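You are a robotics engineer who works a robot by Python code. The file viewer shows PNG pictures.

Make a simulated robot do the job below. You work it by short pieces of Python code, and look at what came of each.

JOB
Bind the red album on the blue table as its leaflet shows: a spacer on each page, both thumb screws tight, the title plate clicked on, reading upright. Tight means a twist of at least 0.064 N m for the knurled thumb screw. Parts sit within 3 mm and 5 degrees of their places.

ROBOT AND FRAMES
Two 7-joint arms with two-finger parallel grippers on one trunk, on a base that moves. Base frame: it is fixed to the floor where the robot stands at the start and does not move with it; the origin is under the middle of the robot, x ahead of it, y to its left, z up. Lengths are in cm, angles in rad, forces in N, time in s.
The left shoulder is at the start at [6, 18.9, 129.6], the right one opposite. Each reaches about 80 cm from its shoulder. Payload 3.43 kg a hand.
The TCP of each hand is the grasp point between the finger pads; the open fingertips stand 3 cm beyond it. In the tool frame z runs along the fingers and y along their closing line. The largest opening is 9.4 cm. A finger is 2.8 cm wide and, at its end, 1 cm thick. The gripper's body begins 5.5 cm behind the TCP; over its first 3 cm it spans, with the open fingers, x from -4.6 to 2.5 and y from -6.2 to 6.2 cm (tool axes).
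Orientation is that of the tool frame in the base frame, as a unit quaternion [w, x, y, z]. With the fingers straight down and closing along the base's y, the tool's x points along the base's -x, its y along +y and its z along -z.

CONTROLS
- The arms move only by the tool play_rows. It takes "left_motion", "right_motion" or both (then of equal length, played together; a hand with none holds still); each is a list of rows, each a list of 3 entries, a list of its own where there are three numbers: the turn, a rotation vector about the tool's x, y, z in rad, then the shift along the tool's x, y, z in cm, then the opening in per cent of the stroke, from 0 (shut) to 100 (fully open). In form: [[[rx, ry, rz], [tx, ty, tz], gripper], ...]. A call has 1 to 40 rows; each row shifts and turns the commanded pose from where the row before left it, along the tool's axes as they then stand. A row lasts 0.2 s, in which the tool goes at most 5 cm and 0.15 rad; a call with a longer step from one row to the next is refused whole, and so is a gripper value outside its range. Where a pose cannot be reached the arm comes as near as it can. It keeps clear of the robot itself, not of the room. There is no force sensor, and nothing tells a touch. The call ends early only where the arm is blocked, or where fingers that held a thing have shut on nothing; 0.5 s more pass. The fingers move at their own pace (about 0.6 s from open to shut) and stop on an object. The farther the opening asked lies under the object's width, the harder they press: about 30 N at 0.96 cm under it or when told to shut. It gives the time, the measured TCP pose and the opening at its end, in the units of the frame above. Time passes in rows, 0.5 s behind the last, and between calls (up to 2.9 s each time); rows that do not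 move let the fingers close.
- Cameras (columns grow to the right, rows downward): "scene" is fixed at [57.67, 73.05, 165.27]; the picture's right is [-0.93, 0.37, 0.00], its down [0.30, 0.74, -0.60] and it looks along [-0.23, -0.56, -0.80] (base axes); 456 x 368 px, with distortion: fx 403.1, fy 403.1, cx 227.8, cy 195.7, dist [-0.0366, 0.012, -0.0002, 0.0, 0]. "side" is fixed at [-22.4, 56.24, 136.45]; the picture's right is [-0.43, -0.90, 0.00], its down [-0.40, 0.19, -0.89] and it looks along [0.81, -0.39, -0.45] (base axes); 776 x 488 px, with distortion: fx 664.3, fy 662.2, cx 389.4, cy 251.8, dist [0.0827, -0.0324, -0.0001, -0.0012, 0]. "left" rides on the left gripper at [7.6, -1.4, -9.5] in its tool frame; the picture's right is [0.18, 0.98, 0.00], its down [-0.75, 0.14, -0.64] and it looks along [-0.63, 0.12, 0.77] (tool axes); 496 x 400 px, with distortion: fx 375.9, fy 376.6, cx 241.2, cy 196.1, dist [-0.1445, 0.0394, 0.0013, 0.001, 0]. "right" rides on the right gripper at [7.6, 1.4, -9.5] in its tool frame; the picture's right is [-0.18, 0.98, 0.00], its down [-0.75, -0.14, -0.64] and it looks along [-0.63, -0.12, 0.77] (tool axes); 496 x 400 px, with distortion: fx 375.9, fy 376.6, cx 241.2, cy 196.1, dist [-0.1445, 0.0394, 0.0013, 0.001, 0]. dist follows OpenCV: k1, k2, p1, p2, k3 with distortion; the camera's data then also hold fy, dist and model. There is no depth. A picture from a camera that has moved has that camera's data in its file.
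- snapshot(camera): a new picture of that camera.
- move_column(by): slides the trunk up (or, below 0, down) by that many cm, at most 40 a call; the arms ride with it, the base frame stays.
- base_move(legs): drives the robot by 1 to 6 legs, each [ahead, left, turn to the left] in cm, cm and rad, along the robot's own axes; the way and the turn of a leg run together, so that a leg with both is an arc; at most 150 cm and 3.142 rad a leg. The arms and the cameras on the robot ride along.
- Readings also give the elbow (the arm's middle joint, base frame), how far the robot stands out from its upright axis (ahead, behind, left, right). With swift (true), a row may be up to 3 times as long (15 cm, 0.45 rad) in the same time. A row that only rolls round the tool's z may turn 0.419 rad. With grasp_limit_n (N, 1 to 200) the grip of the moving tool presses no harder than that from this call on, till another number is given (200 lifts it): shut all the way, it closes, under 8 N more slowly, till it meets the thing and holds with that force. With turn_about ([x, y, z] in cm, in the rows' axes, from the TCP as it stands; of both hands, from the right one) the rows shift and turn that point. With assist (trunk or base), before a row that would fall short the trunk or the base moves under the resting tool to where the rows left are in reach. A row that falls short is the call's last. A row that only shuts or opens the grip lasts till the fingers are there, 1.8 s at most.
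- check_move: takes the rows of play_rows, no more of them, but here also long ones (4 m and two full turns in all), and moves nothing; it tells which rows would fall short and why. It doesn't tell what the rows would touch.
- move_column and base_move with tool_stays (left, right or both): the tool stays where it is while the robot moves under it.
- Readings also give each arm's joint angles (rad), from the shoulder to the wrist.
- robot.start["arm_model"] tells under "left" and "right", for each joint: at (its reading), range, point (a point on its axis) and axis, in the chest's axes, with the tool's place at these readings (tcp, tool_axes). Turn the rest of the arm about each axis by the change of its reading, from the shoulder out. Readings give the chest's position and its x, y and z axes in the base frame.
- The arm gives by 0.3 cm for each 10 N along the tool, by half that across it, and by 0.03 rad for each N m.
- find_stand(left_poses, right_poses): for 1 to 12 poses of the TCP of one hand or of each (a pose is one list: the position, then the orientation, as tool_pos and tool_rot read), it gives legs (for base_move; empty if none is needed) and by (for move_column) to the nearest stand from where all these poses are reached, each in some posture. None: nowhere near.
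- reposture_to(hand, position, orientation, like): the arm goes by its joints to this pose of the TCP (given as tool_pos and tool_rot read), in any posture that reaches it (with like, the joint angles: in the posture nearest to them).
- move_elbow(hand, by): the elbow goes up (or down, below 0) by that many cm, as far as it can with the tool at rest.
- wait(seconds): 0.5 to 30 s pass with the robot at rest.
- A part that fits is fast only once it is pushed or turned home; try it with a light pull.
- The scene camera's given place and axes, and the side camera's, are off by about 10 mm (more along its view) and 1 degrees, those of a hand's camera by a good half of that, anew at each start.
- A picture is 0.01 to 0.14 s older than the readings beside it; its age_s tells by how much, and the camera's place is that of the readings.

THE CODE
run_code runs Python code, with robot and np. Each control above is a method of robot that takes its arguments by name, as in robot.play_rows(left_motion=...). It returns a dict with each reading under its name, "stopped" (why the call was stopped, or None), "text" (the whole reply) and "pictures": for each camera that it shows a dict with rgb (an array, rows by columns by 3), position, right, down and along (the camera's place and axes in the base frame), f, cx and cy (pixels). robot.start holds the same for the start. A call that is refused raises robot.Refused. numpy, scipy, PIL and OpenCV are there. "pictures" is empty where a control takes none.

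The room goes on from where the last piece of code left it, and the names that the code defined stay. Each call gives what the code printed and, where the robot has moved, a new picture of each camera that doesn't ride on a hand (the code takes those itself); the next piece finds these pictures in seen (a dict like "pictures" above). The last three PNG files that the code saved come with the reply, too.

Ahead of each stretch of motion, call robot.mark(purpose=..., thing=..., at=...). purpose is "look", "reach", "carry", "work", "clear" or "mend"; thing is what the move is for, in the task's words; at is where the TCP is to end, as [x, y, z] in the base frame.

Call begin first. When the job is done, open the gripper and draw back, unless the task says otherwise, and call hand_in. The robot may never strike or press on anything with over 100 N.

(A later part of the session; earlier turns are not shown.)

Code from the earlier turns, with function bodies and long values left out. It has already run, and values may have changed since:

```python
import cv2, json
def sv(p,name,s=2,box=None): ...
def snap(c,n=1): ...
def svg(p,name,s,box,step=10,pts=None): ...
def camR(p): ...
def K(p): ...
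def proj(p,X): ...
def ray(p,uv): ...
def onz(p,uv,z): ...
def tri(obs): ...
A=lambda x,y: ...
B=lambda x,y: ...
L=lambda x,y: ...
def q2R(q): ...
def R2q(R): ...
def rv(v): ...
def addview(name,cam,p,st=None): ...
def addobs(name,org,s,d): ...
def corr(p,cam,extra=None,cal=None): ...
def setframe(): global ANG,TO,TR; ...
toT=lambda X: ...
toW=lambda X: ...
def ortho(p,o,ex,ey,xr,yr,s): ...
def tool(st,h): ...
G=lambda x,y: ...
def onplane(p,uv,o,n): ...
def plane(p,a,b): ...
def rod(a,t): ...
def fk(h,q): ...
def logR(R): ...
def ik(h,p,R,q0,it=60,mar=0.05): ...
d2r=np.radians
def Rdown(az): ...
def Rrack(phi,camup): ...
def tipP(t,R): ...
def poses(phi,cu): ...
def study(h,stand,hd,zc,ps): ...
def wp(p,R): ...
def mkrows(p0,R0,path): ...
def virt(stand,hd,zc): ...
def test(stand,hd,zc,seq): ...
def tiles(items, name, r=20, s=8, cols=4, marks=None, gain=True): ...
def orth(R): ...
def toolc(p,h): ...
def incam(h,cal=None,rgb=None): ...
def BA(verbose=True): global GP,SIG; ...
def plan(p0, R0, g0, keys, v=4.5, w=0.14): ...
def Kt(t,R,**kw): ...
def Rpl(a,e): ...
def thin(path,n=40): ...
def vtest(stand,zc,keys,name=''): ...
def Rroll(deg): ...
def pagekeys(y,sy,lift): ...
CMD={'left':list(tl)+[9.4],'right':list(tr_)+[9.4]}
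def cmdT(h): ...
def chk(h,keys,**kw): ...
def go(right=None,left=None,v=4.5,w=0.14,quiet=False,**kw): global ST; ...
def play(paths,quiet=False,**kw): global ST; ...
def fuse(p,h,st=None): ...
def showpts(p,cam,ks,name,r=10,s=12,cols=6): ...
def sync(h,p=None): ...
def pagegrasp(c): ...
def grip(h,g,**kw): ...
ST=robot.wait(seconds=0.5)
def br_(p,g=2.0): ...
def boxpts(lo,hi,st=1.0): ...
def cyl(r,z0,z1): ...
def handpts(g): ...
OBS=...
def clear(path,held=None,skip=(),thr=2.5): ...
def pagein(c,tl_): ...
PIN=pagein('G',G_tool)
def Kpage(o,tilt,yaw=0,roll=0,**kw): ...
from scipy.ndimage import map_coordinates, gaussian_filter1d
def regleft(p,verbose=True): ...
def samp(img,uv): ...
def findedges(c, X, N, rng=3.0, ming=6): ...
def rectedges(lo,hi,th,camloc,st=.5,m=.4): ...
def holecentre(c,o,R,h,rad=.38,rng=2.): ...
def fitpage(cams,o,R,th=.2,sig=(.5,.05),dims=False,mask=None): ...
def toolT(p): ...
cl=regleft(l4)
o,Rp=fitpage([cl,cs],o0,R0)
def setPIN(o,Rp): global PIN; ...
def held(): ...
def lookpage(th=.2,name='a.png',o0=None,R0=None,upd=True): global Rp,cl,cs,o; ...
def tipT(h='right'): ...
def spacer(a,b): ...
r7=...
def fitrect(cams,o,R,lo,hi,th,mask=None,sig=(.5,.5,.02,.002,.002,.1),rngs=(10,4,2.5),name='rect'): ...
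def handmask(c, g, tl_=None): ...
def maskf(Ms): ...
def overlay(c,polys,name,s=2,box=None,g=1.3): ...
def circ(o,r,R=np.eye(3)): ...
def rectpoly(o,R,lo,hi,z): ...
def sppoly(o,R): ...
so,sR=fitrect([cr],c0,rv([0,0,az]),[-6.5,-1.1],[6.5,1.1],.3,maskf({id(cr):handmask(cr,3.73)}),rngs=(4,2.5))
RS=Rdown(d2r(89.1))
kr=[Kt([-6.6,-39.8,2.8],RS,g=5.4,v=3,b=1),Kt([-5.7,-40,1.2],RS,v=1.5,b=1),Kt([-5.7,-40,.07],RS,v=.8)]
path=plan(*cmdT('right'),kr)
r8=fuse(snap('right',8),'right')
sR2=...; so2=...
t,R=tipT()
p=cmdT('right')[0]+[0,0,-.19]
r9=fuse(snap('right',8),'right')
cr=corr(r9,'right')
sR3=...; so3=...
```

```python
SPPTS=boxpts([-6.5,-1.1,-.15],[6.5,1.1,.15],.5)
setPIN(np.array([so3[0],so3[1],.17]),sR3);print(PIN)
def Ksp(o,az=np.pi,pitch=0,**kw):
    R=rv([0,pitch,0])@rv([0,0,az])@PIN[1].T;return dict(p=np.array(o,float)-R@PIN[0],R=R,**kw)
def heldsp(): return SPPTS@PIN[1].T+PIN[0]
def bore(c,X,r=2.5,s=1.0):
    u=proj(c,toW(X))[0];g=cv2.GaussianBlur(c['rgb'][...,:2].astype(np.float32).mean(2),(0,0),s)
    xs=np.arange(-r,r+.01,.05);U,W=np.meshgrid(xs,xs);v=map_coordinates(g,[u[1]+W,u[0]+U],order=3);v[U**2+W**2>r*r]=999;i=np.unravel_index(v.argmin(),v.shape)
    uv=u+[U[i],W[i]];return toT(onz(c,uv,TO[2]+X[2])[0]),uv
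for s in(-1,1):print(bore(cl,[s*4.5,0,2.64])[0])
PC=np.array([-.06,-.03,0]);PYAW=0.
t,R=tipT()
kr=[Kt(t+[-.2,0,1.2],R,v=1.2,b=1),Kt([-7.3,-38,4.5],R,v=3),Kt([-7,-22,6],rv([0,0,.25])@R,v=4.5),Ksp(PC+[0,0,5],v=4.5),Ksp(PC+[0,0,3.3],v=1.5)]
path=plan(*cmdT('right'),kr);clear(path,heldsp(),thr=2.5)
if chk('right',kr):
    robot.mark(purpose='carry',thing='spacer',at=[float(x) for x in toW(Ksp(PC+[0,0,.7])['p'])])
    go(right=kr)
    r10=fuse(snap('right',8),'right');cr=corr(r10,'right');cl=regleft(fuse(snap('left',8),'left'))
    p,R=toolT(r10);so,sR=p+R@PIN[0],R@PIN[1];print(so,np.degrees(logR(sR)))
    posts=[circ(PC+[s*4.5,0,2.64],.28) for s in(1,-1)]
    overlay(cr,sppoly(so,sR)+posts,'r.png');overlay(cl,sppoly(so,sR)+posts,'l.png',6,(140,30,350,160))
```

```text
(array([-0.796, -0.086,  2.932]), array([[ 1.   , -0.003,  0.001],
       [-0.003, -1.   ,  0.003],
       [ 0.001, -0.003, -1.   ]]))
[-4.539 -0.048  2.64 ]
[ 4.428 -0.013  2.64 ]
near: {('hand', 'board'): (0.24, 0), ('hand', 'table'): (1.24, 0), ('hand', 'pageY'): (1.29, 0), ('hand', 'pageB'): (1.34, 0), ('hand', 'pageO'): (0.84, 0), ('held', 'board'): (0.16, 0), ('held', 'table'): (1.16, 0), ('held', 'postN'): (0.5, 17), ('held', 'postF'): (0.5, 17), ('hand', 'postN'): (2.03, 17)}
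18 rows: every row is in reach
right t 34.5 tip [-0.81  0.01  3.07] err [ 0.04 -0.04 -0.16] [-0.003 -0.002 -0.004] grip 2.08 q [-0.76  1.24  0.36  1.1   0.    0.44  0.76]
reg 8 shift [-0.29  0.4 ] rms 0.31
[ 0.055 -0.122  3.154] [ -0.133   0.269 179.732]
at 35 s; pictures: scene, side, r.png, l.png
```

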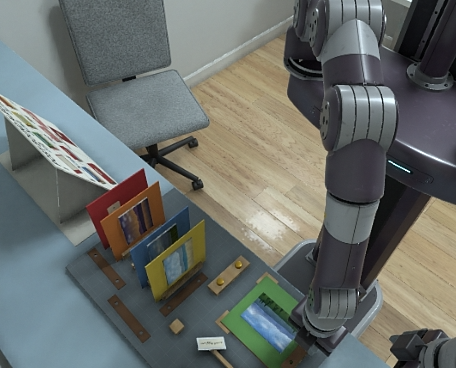

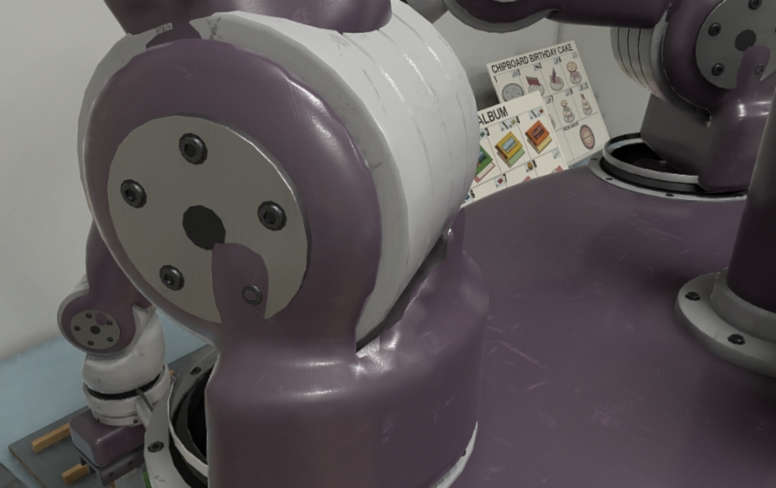

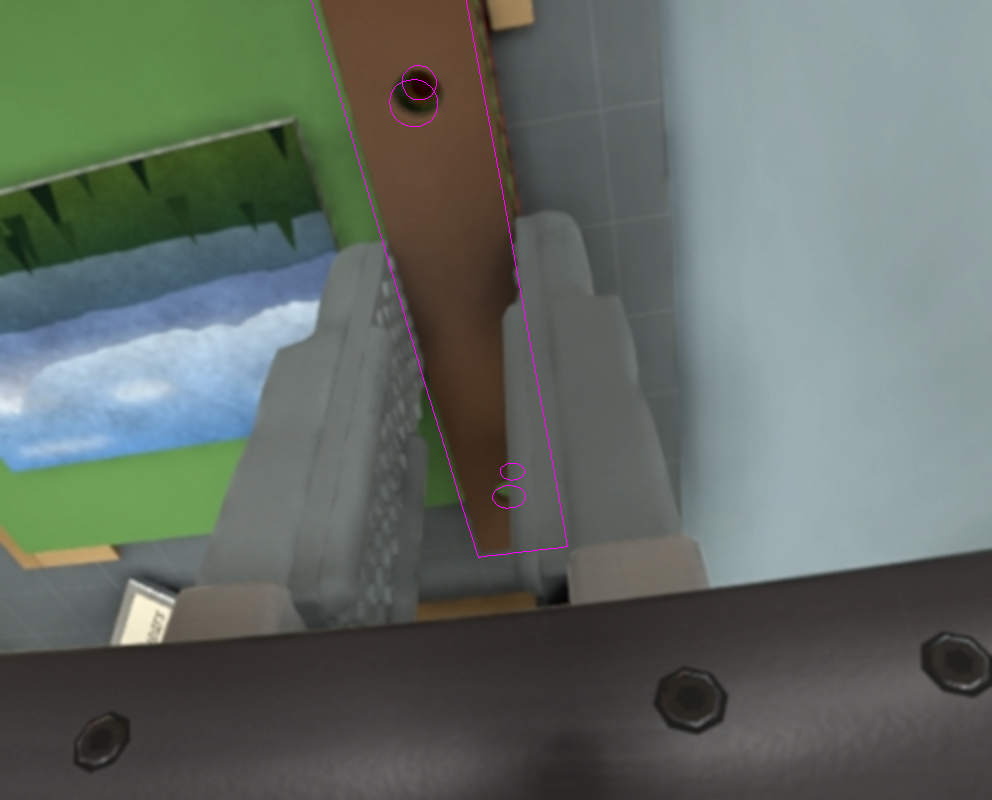

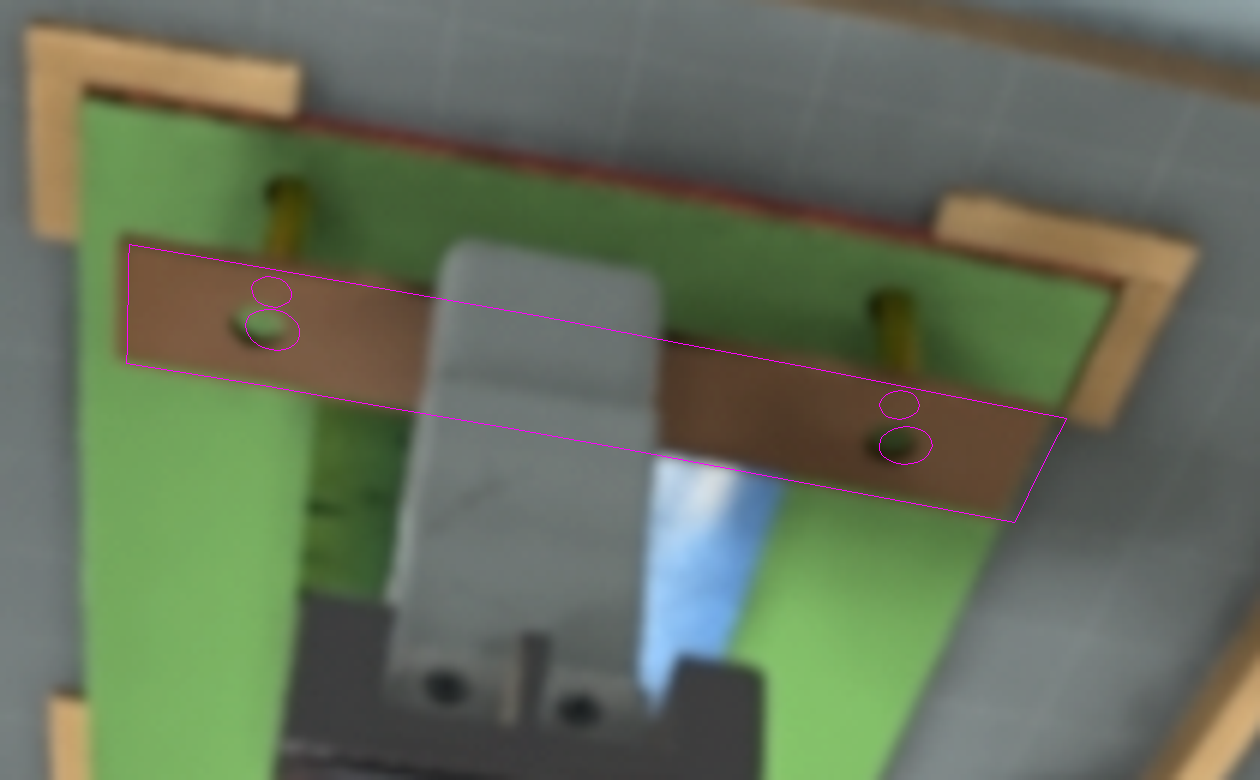

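```python
def spin(cr,guess,g=2.2):
    p,R=toolT(cr);o,Rs=p+R@guess[0],R@guess[1]
    o,Rs=fitrect([cr],o,Rs,[-6.5,-1.1],[6.5,1.1],.3,maskf({id(cr):handmask(cr,g)}),sig=(.3,.3,.03,.003,.003,.03),rngs=(5,3,2.5),name='inhand')
    sx=1 if abs((guess[0]+guess[1]@[4.5,0,0])[0]-2)<abs((guess[0]+guess[1]@[-4.5,0,0])[0]-2) else -1
    h,rad,uv=holecentre(cr,o,Rs,[sx*4.5,0,.15],rng=3);print('hole',h,rad)
    return R.T@(o-p),R.T@Rs
def looksp(new=True,upd=True):
    global cr,cl,so,sR
    if new: cr=corr(fuse(snap('right',8),'right'),'right');cl=regleft(fuse(snap('left',8),'left'))
    p,R=toolT(cr);o0,R0=p+R@SIN[0],R@SIN[1];print('by reading',o0.round(3),np.degrees(logR(R0@rv([0,0,np.pi]))).round(2))
    so,sR=fitrect([cl],o0,R0,[-6.5,-1.1],[6.5,1.1],.3,maskf({id(cl):handmask(cl,2.2,cr['tool'])}),sig=(.1,.07,.07,.003,.003,.005),rngs=(3,2,1.5))
    print('holes',[(so+sR@[s*4.5,0,0]-PC).round(3) for s in(1,-1)],'(from posts centre)')
    if upd:setPIN(so,sR)
    c2=dict(cr);D=TR@sR@R0.T@TR.T;c2['position']=toW(so)+D@(cr['position']-toW(o0));c2['right'],c2['down'],c2['along']=(D@camR(cr)).T
    posts=[circ(PC+rv([0,0,PYAW])@[s*4.5,0,2.64],r) for s in(1,-1) for r in(.28,)]
    u=proj(c2,toW(PC+[-4.5,0,2.64]))[0].astype(int);u[1]=max(u[1],40)
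    overlay(c2,sppoly(so,sR)+posts,'r.png',8,(u[0]-60,u[1]-40,u[0]+60,u[1]+40),g=2.2);overlay(cl,sppoly(so,sR)+posts,'l.png',6,(140,30,350,140))
SIN=spin(cr,PIN);print(SIN)
looksp(False,False)
```

```text
inhand [-0.083 -0.039  3.151] rot deg [ -0.12   0.27 179.7 ] dims [-0.002 -0.014] n [42] med px 0.12
hole [ 4.516 -0.028  0.15 ] 0.35340471195447404
(array([-0.657, -0.005,  2.934]), array([[ 1.   , -0.003,  0.001],
       [-0.003, -1.   ,  0.003],
       [ 0.001, -0.003, -1.   ]]))
by reading [-0.083 -0.039  3.151] [-0.17 -0.08 -0.3 ]
rect [-0.119 -0.134  3.165] rot deg [ -0.09   0.26 179.78] dims [-0.022 -0.039] n [79] med px 0.11
holes [array([-4.559, -0.087,  3.16 ]), array([ 4.441, -0.121,  3.169])] (from posts centre)
at 35 s; pictures: r.png, l.png
```

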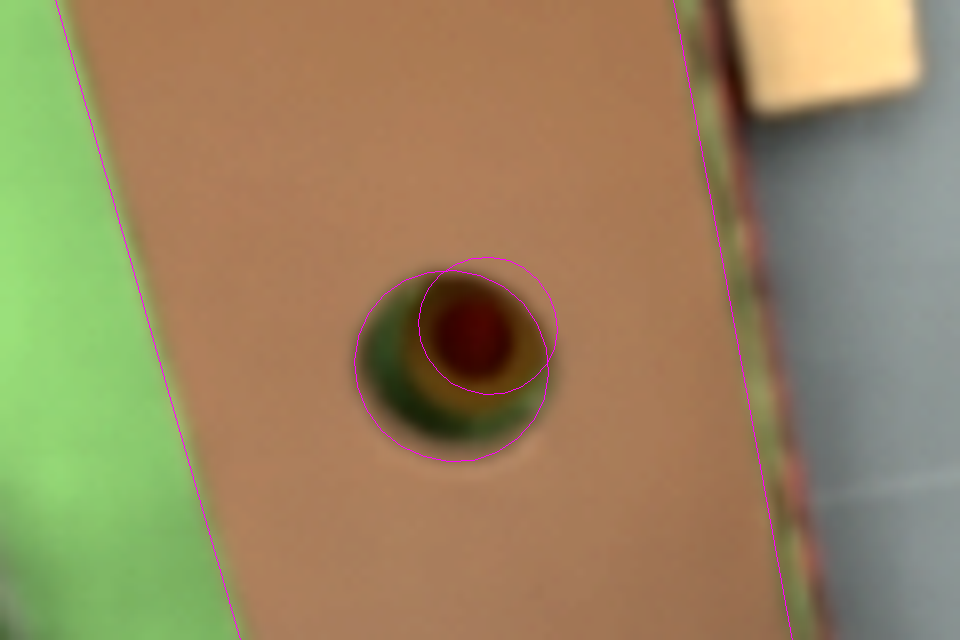

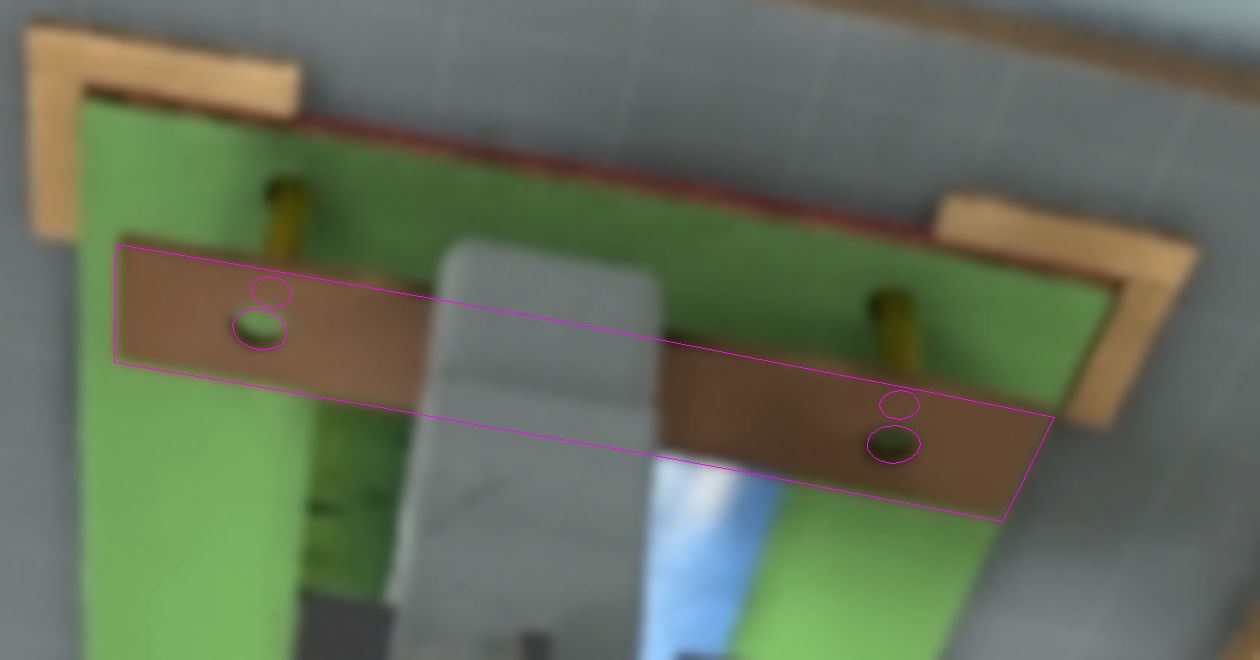

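```python
def looksp(new=True,upd=True,usebore=True):
    global cr,cl,so,sR
    if new: cr=corr(fuse(snap('right',8),'right'),'right');cl=regleft(fuse(snap('left',8),'left'))
    p,R=toolT(cr);o0,R0=p+R@SIN[0],R@SIN[1];print('by reading',(o0-PC).round(3),np.degrees(logR(R0@rv([0,0,np.pi]))).round(2))
    so,sR=fitrect([cl],o0,R0,[-6.5,-1.1],[6.5,1.1],.3,maskf({id(cl):handmask(cl,2.2,cr['tool'])}),sig=(.1,.07,.07,.003,.003,.005),rngs=(3,2,1.5))
    def mk():
        c2=dict(cr);D=TR@sR@R0.T@TR.T;c2['position']=toW(so)+D@(cr['position']-toW(o0));c2['right'],c2['down'],c2['along']=(D@camR(cr)).T;return c2
    PN=PC+rv([0,0,PYAW])@[-4.5,0,2.64]
    if usebore:
        b,uv=bore(mk(),PN,5,3.);d=PN-b;print('bore says shift',d.round(3));so=so+[.5*d[0],d[1],d[1]]
    print('holes',[(so+sR@[s*4.5,0,0]-PC).round(3) for s in(1,-1)],'(from posts centre)')
    if upd:setPIN(so,sR)
    c2=mk();posts=[circ(PC+rv([0,0,PYAW])@[s*4.5,0,2.64],.28) for s in(1,-1)]
    u=proj(c2,toW(PN))[0].astype(int);u[1]=max(u[1],40)
    overlay(c2,sppoly(so,sR)+posts,'r.png',6,(u[0]-60,u[1]-40,u[0]+60,u[1]+40),g=2.2);overlay(cl,sppoly(so,sR),'l.png',5,(140,30,350,140))
looksp(False)
go(right=[Ksp(PC+[0,0,2.95],v=.5,b=.5),Ksp(PC+[0,0,2.45],v=.4)]);looksp()
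```

```text
by reading [-0.023 -0.009  3.151] [-0.17 -0.08 -0.3 ]
rect [-0.119 -0.134  3.165] rot deg [ -0.09   0.26 179.78] dims [-0.022 -0.039] n [79] med px 0.11
bore says shift [-0.027  0.096 -0.   ]
holes [array([-4.573,  0.009,  3.257]), array([ 4.427, -0.025,  3.265])] (from posts centre)
right t 35.6 tip [-0.82 -0.09  2.48] err [-0.02 -0.16  0.06] [0.002 0.006 0.001] grip 2.08 q [-0.75  1.26  0.36  1.08  0.02  0.44  0.73]
reg 7 shift [-0.31  0.45] rms 0.3
by reading [-0.106 -0.01   2.493] [0.17 0.39 0.17]
rect [-0.083 -0.047  2.483] rot deg [  -0.61    0.27 -179.8 ] dims [-0.057 -0.058] n [82] med px 0.14
bore says shift [-0.055  0.053 -0.   ]
holes [array([-4.551,  0.02 ,  2.566]), array([4.449, 0.051, 2.505])] (from posts centre)
at 36 s; pictures: scene, side, r.png, l.png
```

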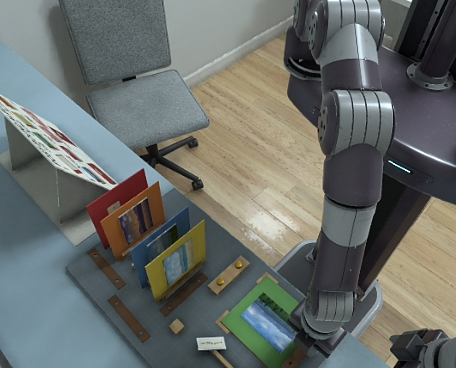

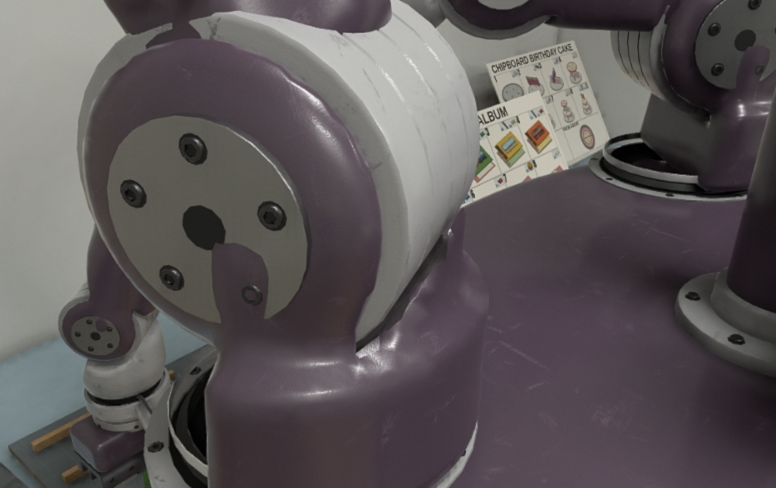

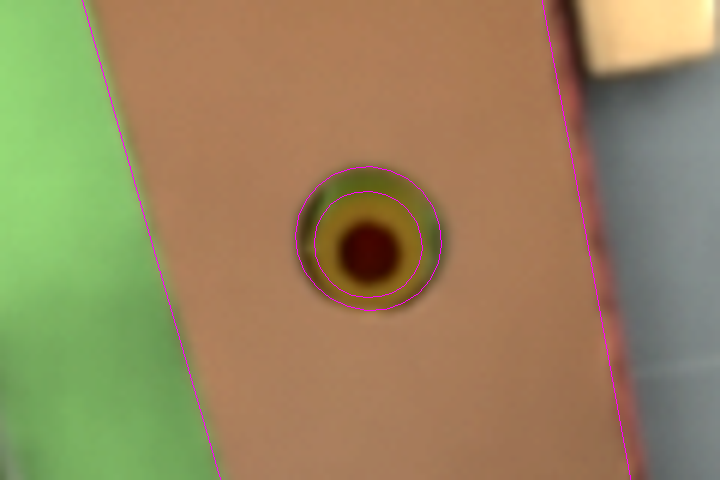

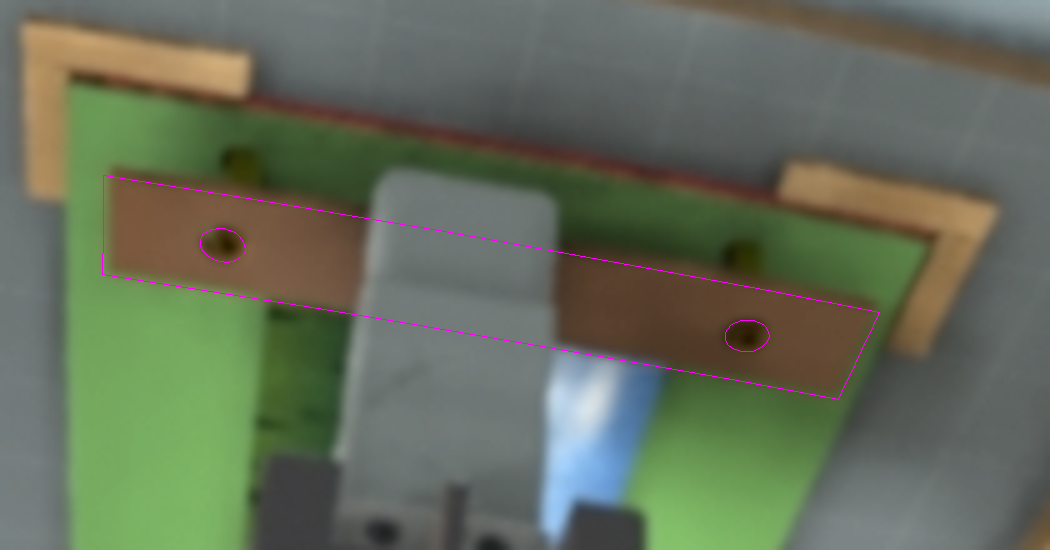

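```python
def setspacer(z):
    if go(right=[Ksp(PC+[0,0,z],az=np.pi+PYAW,v=.6)]):
        robot.mark(purpose='clear',thing='spacer',at=[float(x) for x in toW(cmdT('right')[0]+[0,0,5])])
        return grip('right',3.1)
def topage(tP,RP):
    t,R=tipT();sy=-31.
    return [Kt(t+[0,0,4],R,v=2.5,b=1.5),Kt([-5,-16,18],Rpl(.35,d2r(90)),b=3),Kt([-6,-28,23],Rpl(.1,d2r(72)),g=3.0,b=3),Kt(tP+[-3.7,0,3.7],RP,v=3.5)]
if setspacer(.86):
    tY,RY,upY=pagegrasp('Y');sync('right');kr=topage(tY,RY)
    path=plan(*cmdT('right'),kr);clear(path,None,thr=2.5);chk('right',kr)
    sv(snap('right',2),'r.png')
```

```text
right t 36.7 tip [-0.8  -0.03  0.73] err [-0.06 -0.07 -0.01] [0.001 0.004 0.004] grip 2.08 q [-0.76  1.32  0.35  1.04  0.    0.43  0.74]
right t 37.3 tip [-0.76  0.01  0.74] err [-0.02 -0.03 -0.  ] [ 0.001  0.004 -0.006] grip 3.08 q [-0.76  1.32  0.35  1.03  0.    0.43  0.75]
Y [ -0.604 -29.421  17.604] [ 14.689 -29.447  17.597] 0.9230724636244918
near: {('hand', 'board'): (0.92, 0), ('hand', 'table'): (1.92, 0), ('hand', 'postN'): (2.37, 0), ('hand', 'pageY'): (1.86, 14), ('hand', 'pageB'): (2.36, 14)}
15 rows: right hand would fall short: row 12, 13, 14 (row 12: joint 2, 5 at its end (1 is at the shoulder); short by 1.4 cm and 0.122 rad; another posture of the arm reaches the last pose; with assist the robot looks for a place from which the rows are in reach)
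at 37 s; pictures: scene, side, r.png
```

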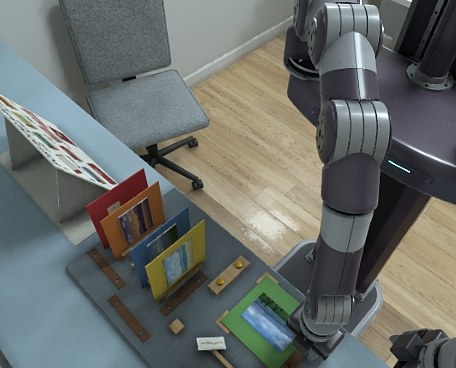

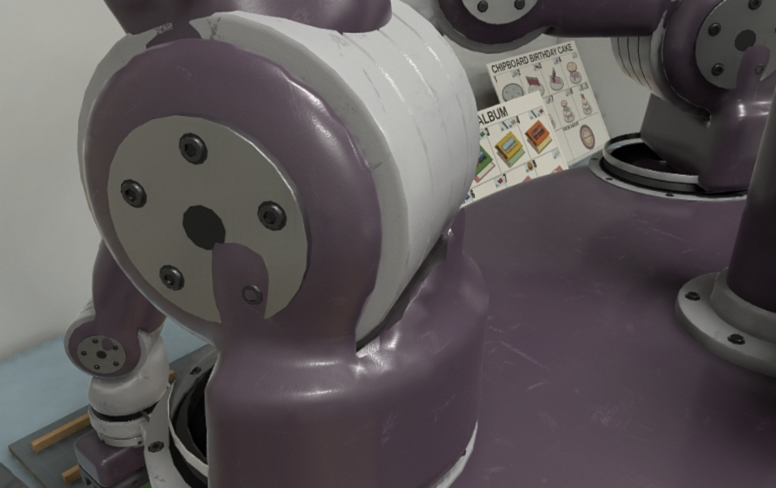

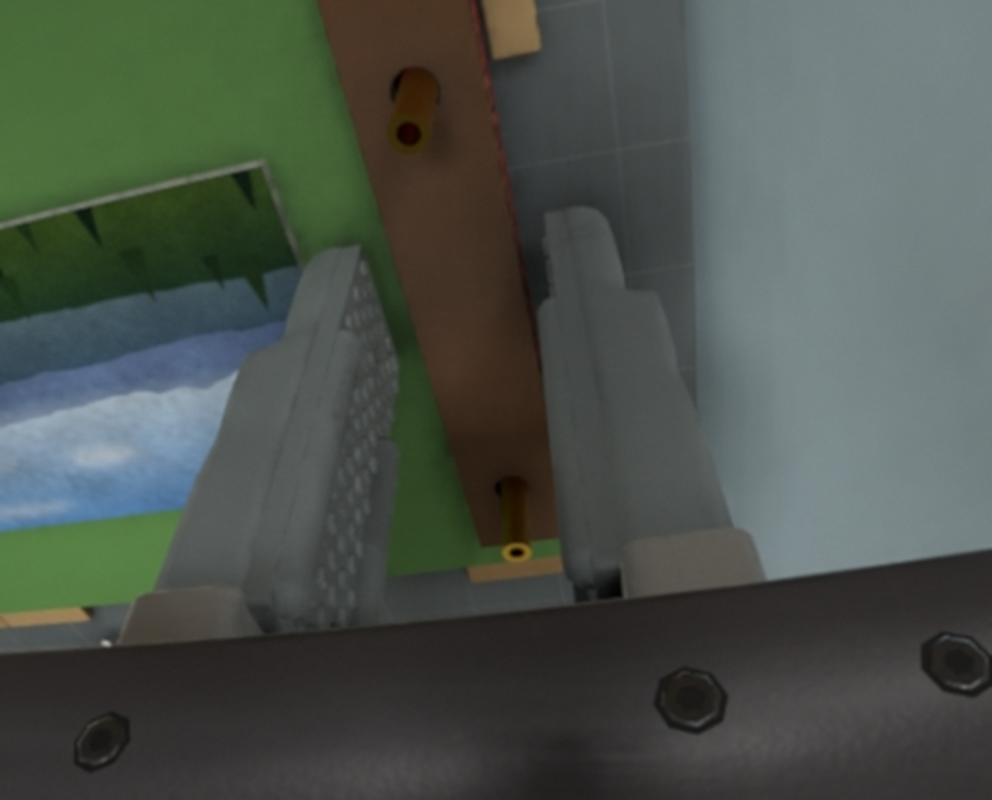

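```python
def shoulder(): return toT(np.array(ST['chest position'])+np.array(ST['chest axes']).T@[5.89,-19.04,0])
def inplane(path,e_lo=d2r(47),e_hi=d2r(58)):
    S=shoulder();out=[]
    for p,R,g in path:
        d=p-S;n=np.array([-d[1],d[0],0]);n/=np.linalg.norm(n);z=R[:,2];e=np.arcsin(min(1,-z[2]))
        w=np.clip((e-e_lo)/(e_hi-e_lo),0,1);z2=z-w*(z@n)*n;z2/=np.linalg.norm(z2);c=np.cross(z,z2)
        R2=rv(c)@R;out.append((p+3*z-3*R2[:,2],R2,g))
    return out
def limit(path,h='right',vmax=4.9,wmax=.147):
    out=[];p,R,g=cmdT(h)
    for p1,R1,g1 in path:
        om=logR(R1@R.T);n=int(np.ceil(max(np.linalg.norm(p1-p)/vmax,np.linalg.norm(om)/wmax,1e-6)))
        out+=[(p+(p1-p)*i/n,rv(om*i/n)@R,g+(g1-g)*i/n) for i in range(1,n+1)];p,R,g=p1,R1,g1
    return out
def chkp(path,h='right'):
    t=robot.check_move(**{h+'_motion':mkrows(*cmdT(h)[:2],thin(path))})['text'];print(len(path),'rows:',t[:300]);return t.startswith('every')
path=limit(inplane(plan(*cmdT('right'),kr,w=.12,v=4.2)));clear(path,None)
fut=plan(*path[-1],[Kt(tY,RY),Kt(tY+[0,0,5],RY),Kt([-3,-24,17],Rroll(45)),Kt([-4.3,-14.4,5],Rroll(79))])
if chkp(path+fut):
    robot.mark(purpose='reach',thing='yellow page',at=[float(x) for x in toW(Kt(tY,RY)['p'])])
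    play({'right':path})
    r11=fuse(snap('right',6),'right');cr=corr(r11,'right');sv(r11,'r.png');showpts(r11,'right',['Ytn','Ytf','Btn','Otn'],'a.png',r=14)
    cl=regleft(fuse(snap('left',8),'left'));print([bore(cl,[s*4.5,0,2.64])[0] for s in(-1,1)]);sv(cl,'l.png')
```

```text
near: {('hand', 'board'): (0.93, 0), ('hand', 'table'): (1.93, 0), ('hand', 'postN'): (2.36, 1), ('hand', 'pageY'): (1.86, 15), ('hand', 'pageB'): (2.36, 15)}
30 rows: every row is in reach
right t 41.5 tip [ -1.04 -29.47  19.38] err [ 0.06 -0.03 -0.02] [-0.    -0.002  0.005] grip 3.08 q [-0.12  0.26  1.14  2.01  0.1  -1.06  0.02]
reg 10 shift [-0.25  0.25] rms 0.14
[array([-4.54 , -0.037,  2.64 ]), array([ 4.436, -0.011,  2.64 ])]
at 42 s; pictures: scene, side, r.png, a.png, l.png
```

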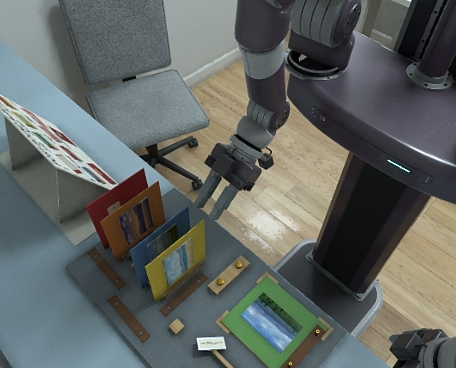

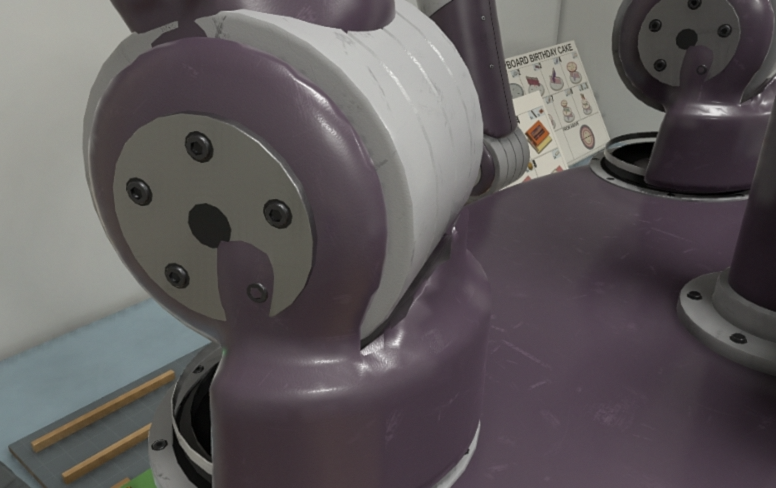

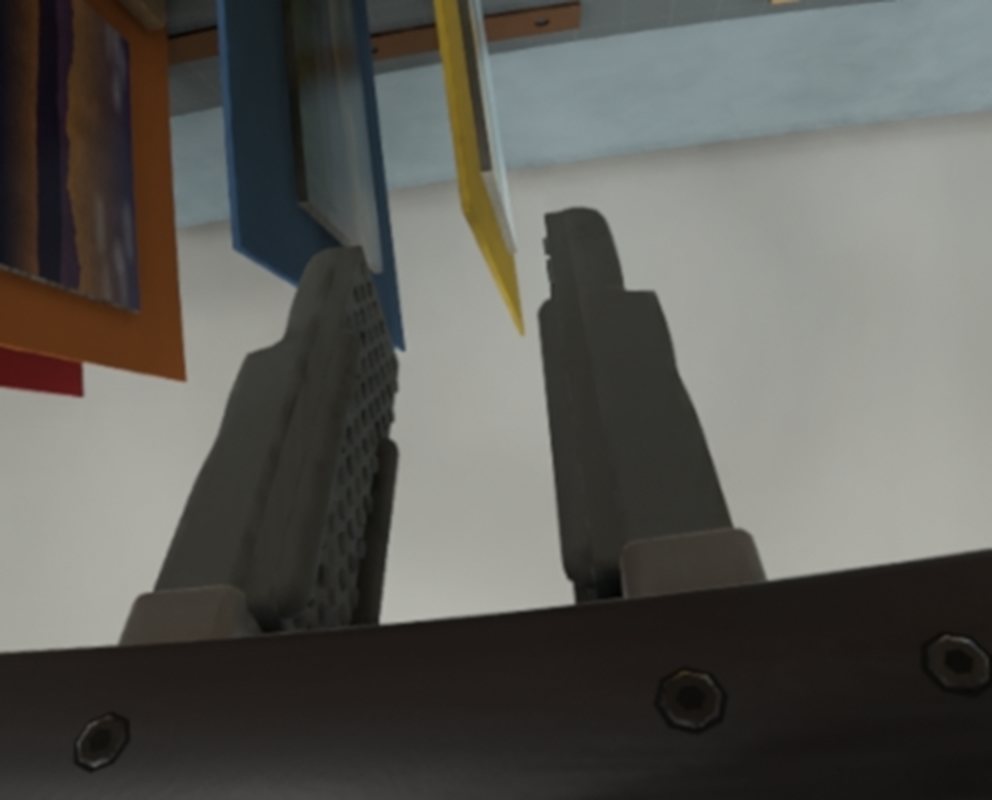

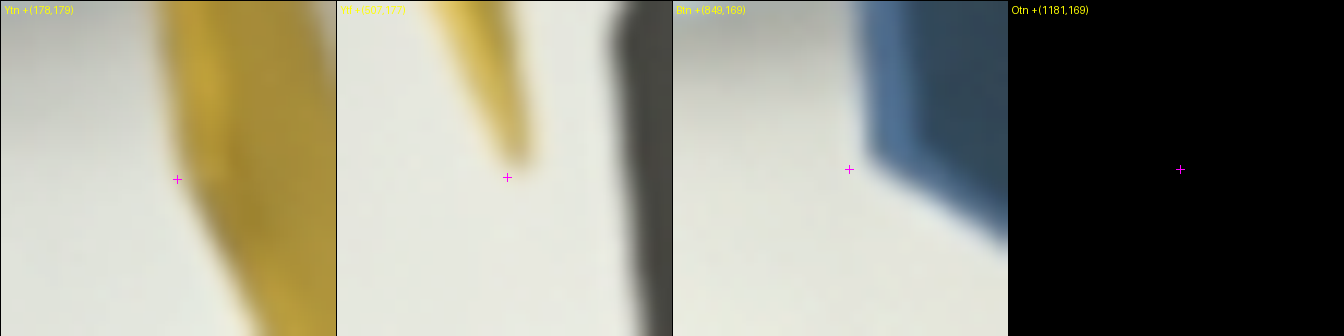

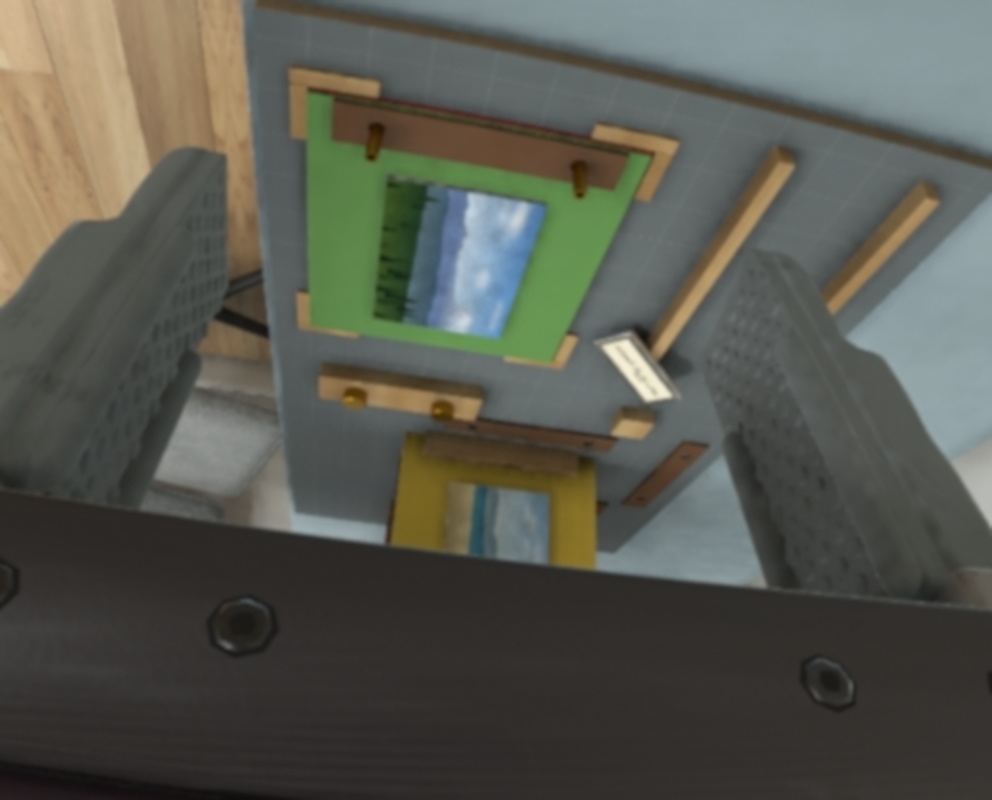

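```python
def takepage(c,name,tP,RP,up,mid,dy=0.):
    global PIN
    go(right=[Kt(tP+[0,dy,0],RP,v=2.5)]);grip('right',0)
    rr=fuse(snap('right',2),'right');sv(rr,'r.png')
    PIN=pagein(c,toolT(rr));PIN=(PIN[0]+PIN[1]@[-.25,.07,-.4],PIN[1]@rv(d2r([-1.25,-.4,.6])))
    OBS.pop('page'+c,None)
    kr=[Kt(tP+[0,dy,0]+3.2*up,RP,v=2,b=1)]+mid+[Kpage(PC+[0,-.5,7.5],9.5,v=4,w=.12),Kpage(PC+[0,0,3.7],9,v=2)]
    path=plan(*cmdT('right'),kr);clear(path,held(),skip=['rail'+c,'table'],thr=3)
    return path,chkp(path)
sync('right',r11)
path,ok=takepage('Y','yellow page',tY,RY,upY,[Kt([1.5,-29,20.5],Rroll(6),v=3),Kt([-2,-23,18],Rroll(45),v=4,w=.12,b=3)],.08)
```

```text
right t 42.7 tip [  2.64 -29.41  15.69] err [ 0.04 -0.05 -0.01] [-0.    -0.002  0.005] grip 3.08 q [-0.1   0.44  1.13  1.79  0.09 -1.01  0.01]
right t 43.3 tip [  2.63 -29.4   15.72] err [ 0.03 -0.03  0.02] [ 0.    -0.002 -0.002] grip 0.54 q [-0.11  0.44  1.13  1.8   0.1  -1.01  0.01]
near: {('hand', 'pageB'): (2.5, 0), ('held', 'board'): (0.0, 0), ('held', 'screwN'): (2.19, 5), ('held', 'screwF'): (2.07, 5), ('held', 'plate'): (2.12, 7), ('held', 'postN'): (0.9, 17), ('held', 'postF'): (0.91, 17), ('hand', 'screwblock'): (2.14, 17), ('hand', 'board'): (2.26, 17)}
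18 rows: every row is in reach
at 43 s; pictures: scene, side, r.png
```

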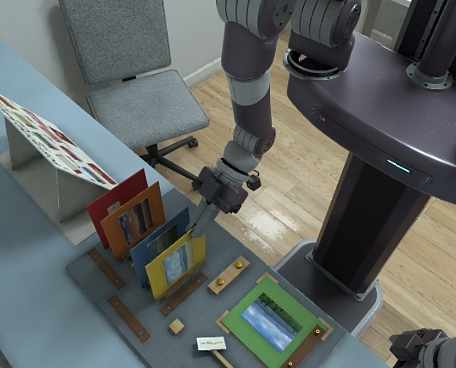

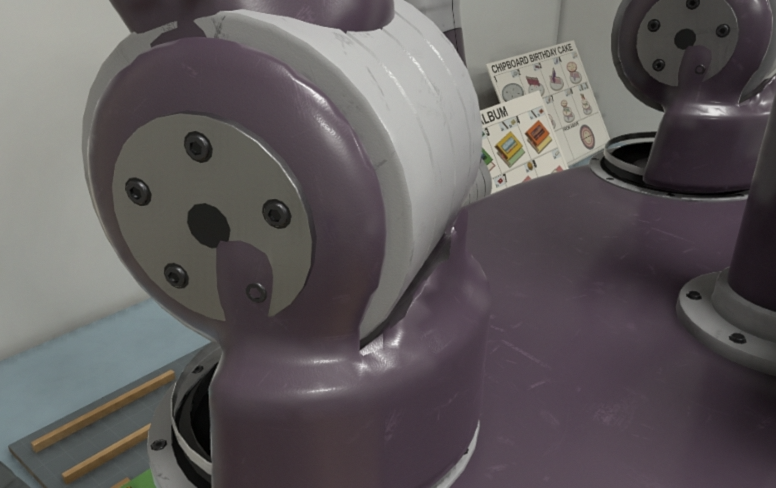

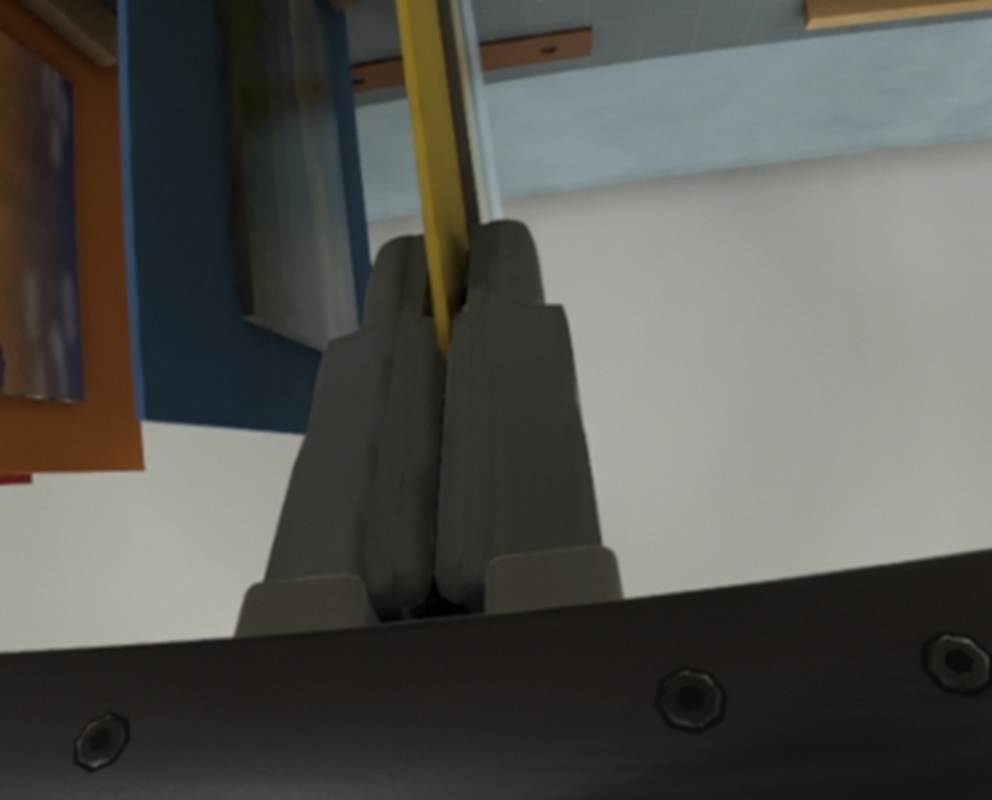

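```python
robot.mark(purpose='carry',thing='yellow page',at=[float(x) for x in toW(Kpage(PC+[0,0,1.3],12)['p'])])
play({'right':path});lookpage();print(PC)
```

```text
right t 47.3 tip [ -4.36 -14.56   6.18] err [ 0.02 -0.08  0.08] [-0.002  0.002  0.003] grip 0.54 q [-0.03  1.48  1.11  0.99 -0.76 -1.79  1.18]
reg 10 shift [-0.35  0.21] rms 0.26
page o [ 0.095 -0.233  3.742] rot deg [-9.04  0.97 -0.27] dims [-0.008  0.005] n [106, 96] med px 0.09
holes [array([-4.404, -0.206,  3.816]), array([ 4.594, -0.261,  3.668])]
[-0.06 -0.03  0.  ]
at 47 s; pictures: scene, side, a.png
```

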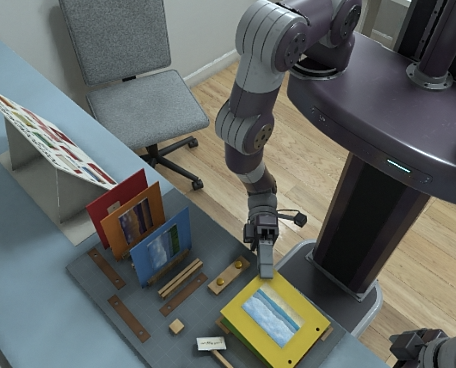

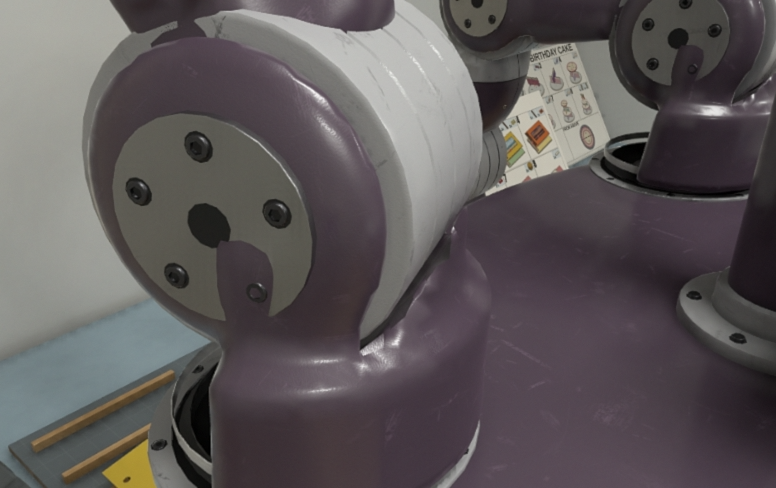

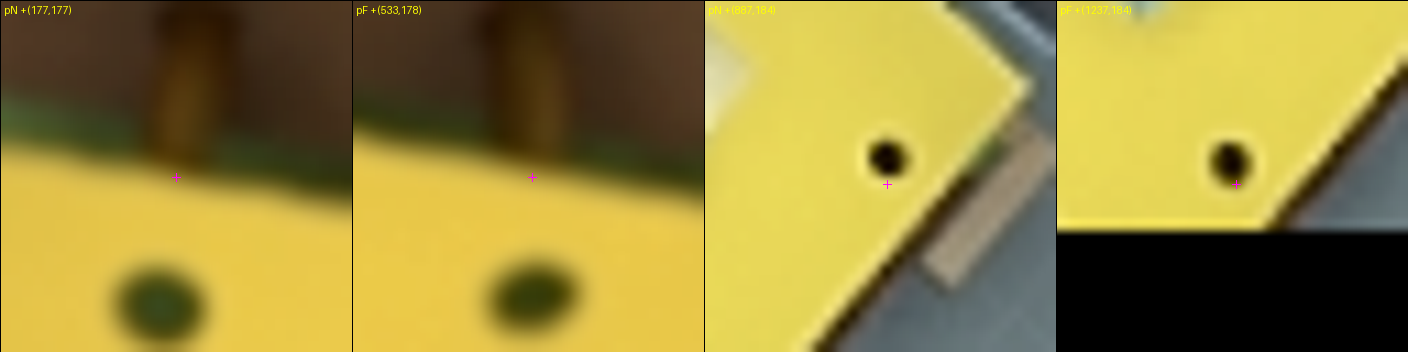

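```python
def holeerr(): return max(np.linalg.norm((o+Rp@[s*4.5,0,0]-PC-rv([0,0,PYAW])@[s*4.5,0,0])[:2]) for s in(-1,1))
def thread(th=.2,zend=2.15,tilt=9.5):
    go(right=[Kpage(PC+[0,0,2.92+th/2],tilt,PYAW,v=.6,w=.02)]);lookpage(th);print('err',holeerr())
    if holeerr()<.12:
        go(right=[Kpage(PC+[0,0,2.78+th/2],tilt,PYAW,v=.5,b=.5),Kpage(PC+[0,0,zend],tilt+.3,PYAW,v=.5)]);lookpage(th);print('err',holeerr())
thread()
```

```text
right t 48.2 tip [ -4.4  -14.36   5.39] err [ 0.08 -0.07 -0.02] [-0.004  0.003 -0.003] grip 0.54 q [-0.05  1.52  1.09  0.96 -0.75 -1.79  1.17]
reg 10 shift [-0.26  0.17] rms 0.23
page o [-0.017 -0.033  3.092] rot deg [-9.41  0.03 -0.25] dims [-0.    -0.002] n [106, 94] med px 0.08
holes [array([-4.517, -0.014,  3.092]), array([ 4.483, -0.053,  3.092])]
err 0.04827759669833307
right t 49.5 tip [ -4.52 -14.31   4.62] err [-0.05 -0.02  0.03] [ 0.003  0.002 -0.   ] grip 0.54 q [-0.04  1.56  1.08  0.92 -0.76 -1.78  1.18]
reg 10 shift [-0.24  0.16] rms 0.21
page o [-0.117  0.035  2.418] rot deg [-8.87 -0.01  0.06] dims [-0.009  0.001] n [104, 93] med px 0.08
holes [array([-4.617,  0.03 ,  2.418]), array([4.383, 0.039, 2.419])]
err 0.09012073487341728
at 49 s; pictures: scene, side, a.png
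```

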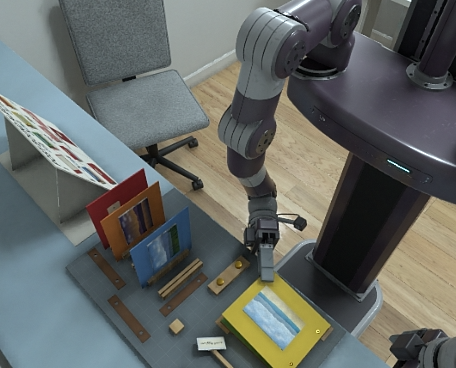

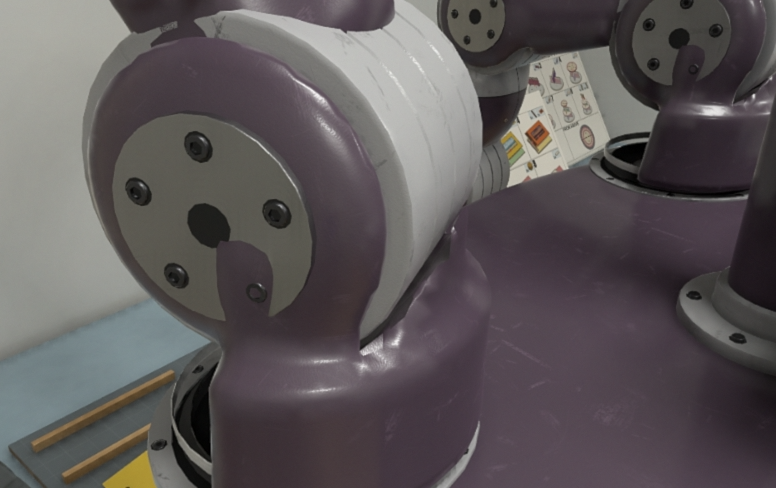

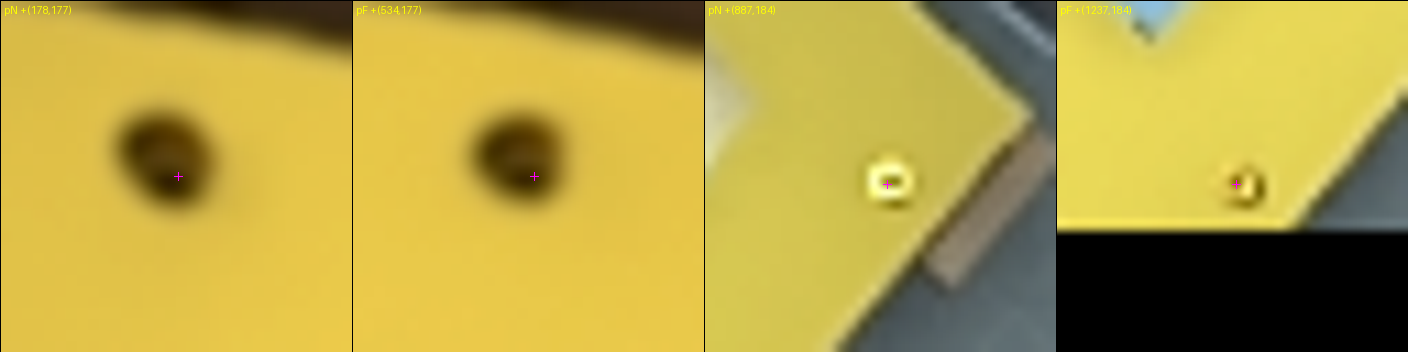

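```python
kr=[Kpage(PC+[0,0,1.6],11,PYAW,roll=d2r(-2),v=.4,w=.02)];clear(plan(*cmdT('right'),kr),None)
if go(right=kr):
    lookpage(upd=False)
    robot.mark(purpose='clear',thing='yellow page',at=[float(x) for x in toW(cmdT('right')[0]+[0,-4,0])])
    grip('right',1.5);lookpage(upd=False,o0=[0,0,1.4],R0=rv(d2r([-8,1.5,0])));sv(cl,'l.png');sv(snap('right',3),'r.png')
```

```text
near: {('hand', 'board'): (0.36, 4), ('hand', 'table'): (1.06, 4), ('hand', 'screwblock'): (1.48, 4), ('hand', 'screwN'): (1.8, 4)}
right t 50.8 tip [ -4.47 -14.24   4.08] err [-0.07  0.07 -0.08] [ 0.    -0.003 -0.006] grip 0.54 q [-0.05  1.58  1.07  0.9  -0.74 -1.78  1.13]
reg 10 shift [-0.31  0.21] rms 0.18
page o [-0.017 -0.014  1.471] rot deg [-10.86  -1.69  -0.09] dims [-0.012 -0.001] n [106, 92] med px 0.07
holes [array([-4.515, -0.02 ,  1.338]), array([ 4.481, -0.009,  1.603])]
right t 51.4 tip [ -4.45 -14.25   4.1 ] err [-0.05  0.05 -0.05] [ 0.001  0.001 -0.006] grip 1.53 q [-0.05  1.58  1.07  0.9  -0.74 -1.77  1.13]
reg 10 shift [-0.26  0.19] rms 0.2
page o [-0.02  -0.023  1.282] rot deg [-8.58  1.2  -0.15] dims [-0.002 -0.002] n [106, 92] med px 0.08
holes [array([-4.519, -0.004,  1.375]), array([ 4.479, -0.042,  1.189])]
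at 51 s; pictures: scene, side, a.png, l.png, r.png
```

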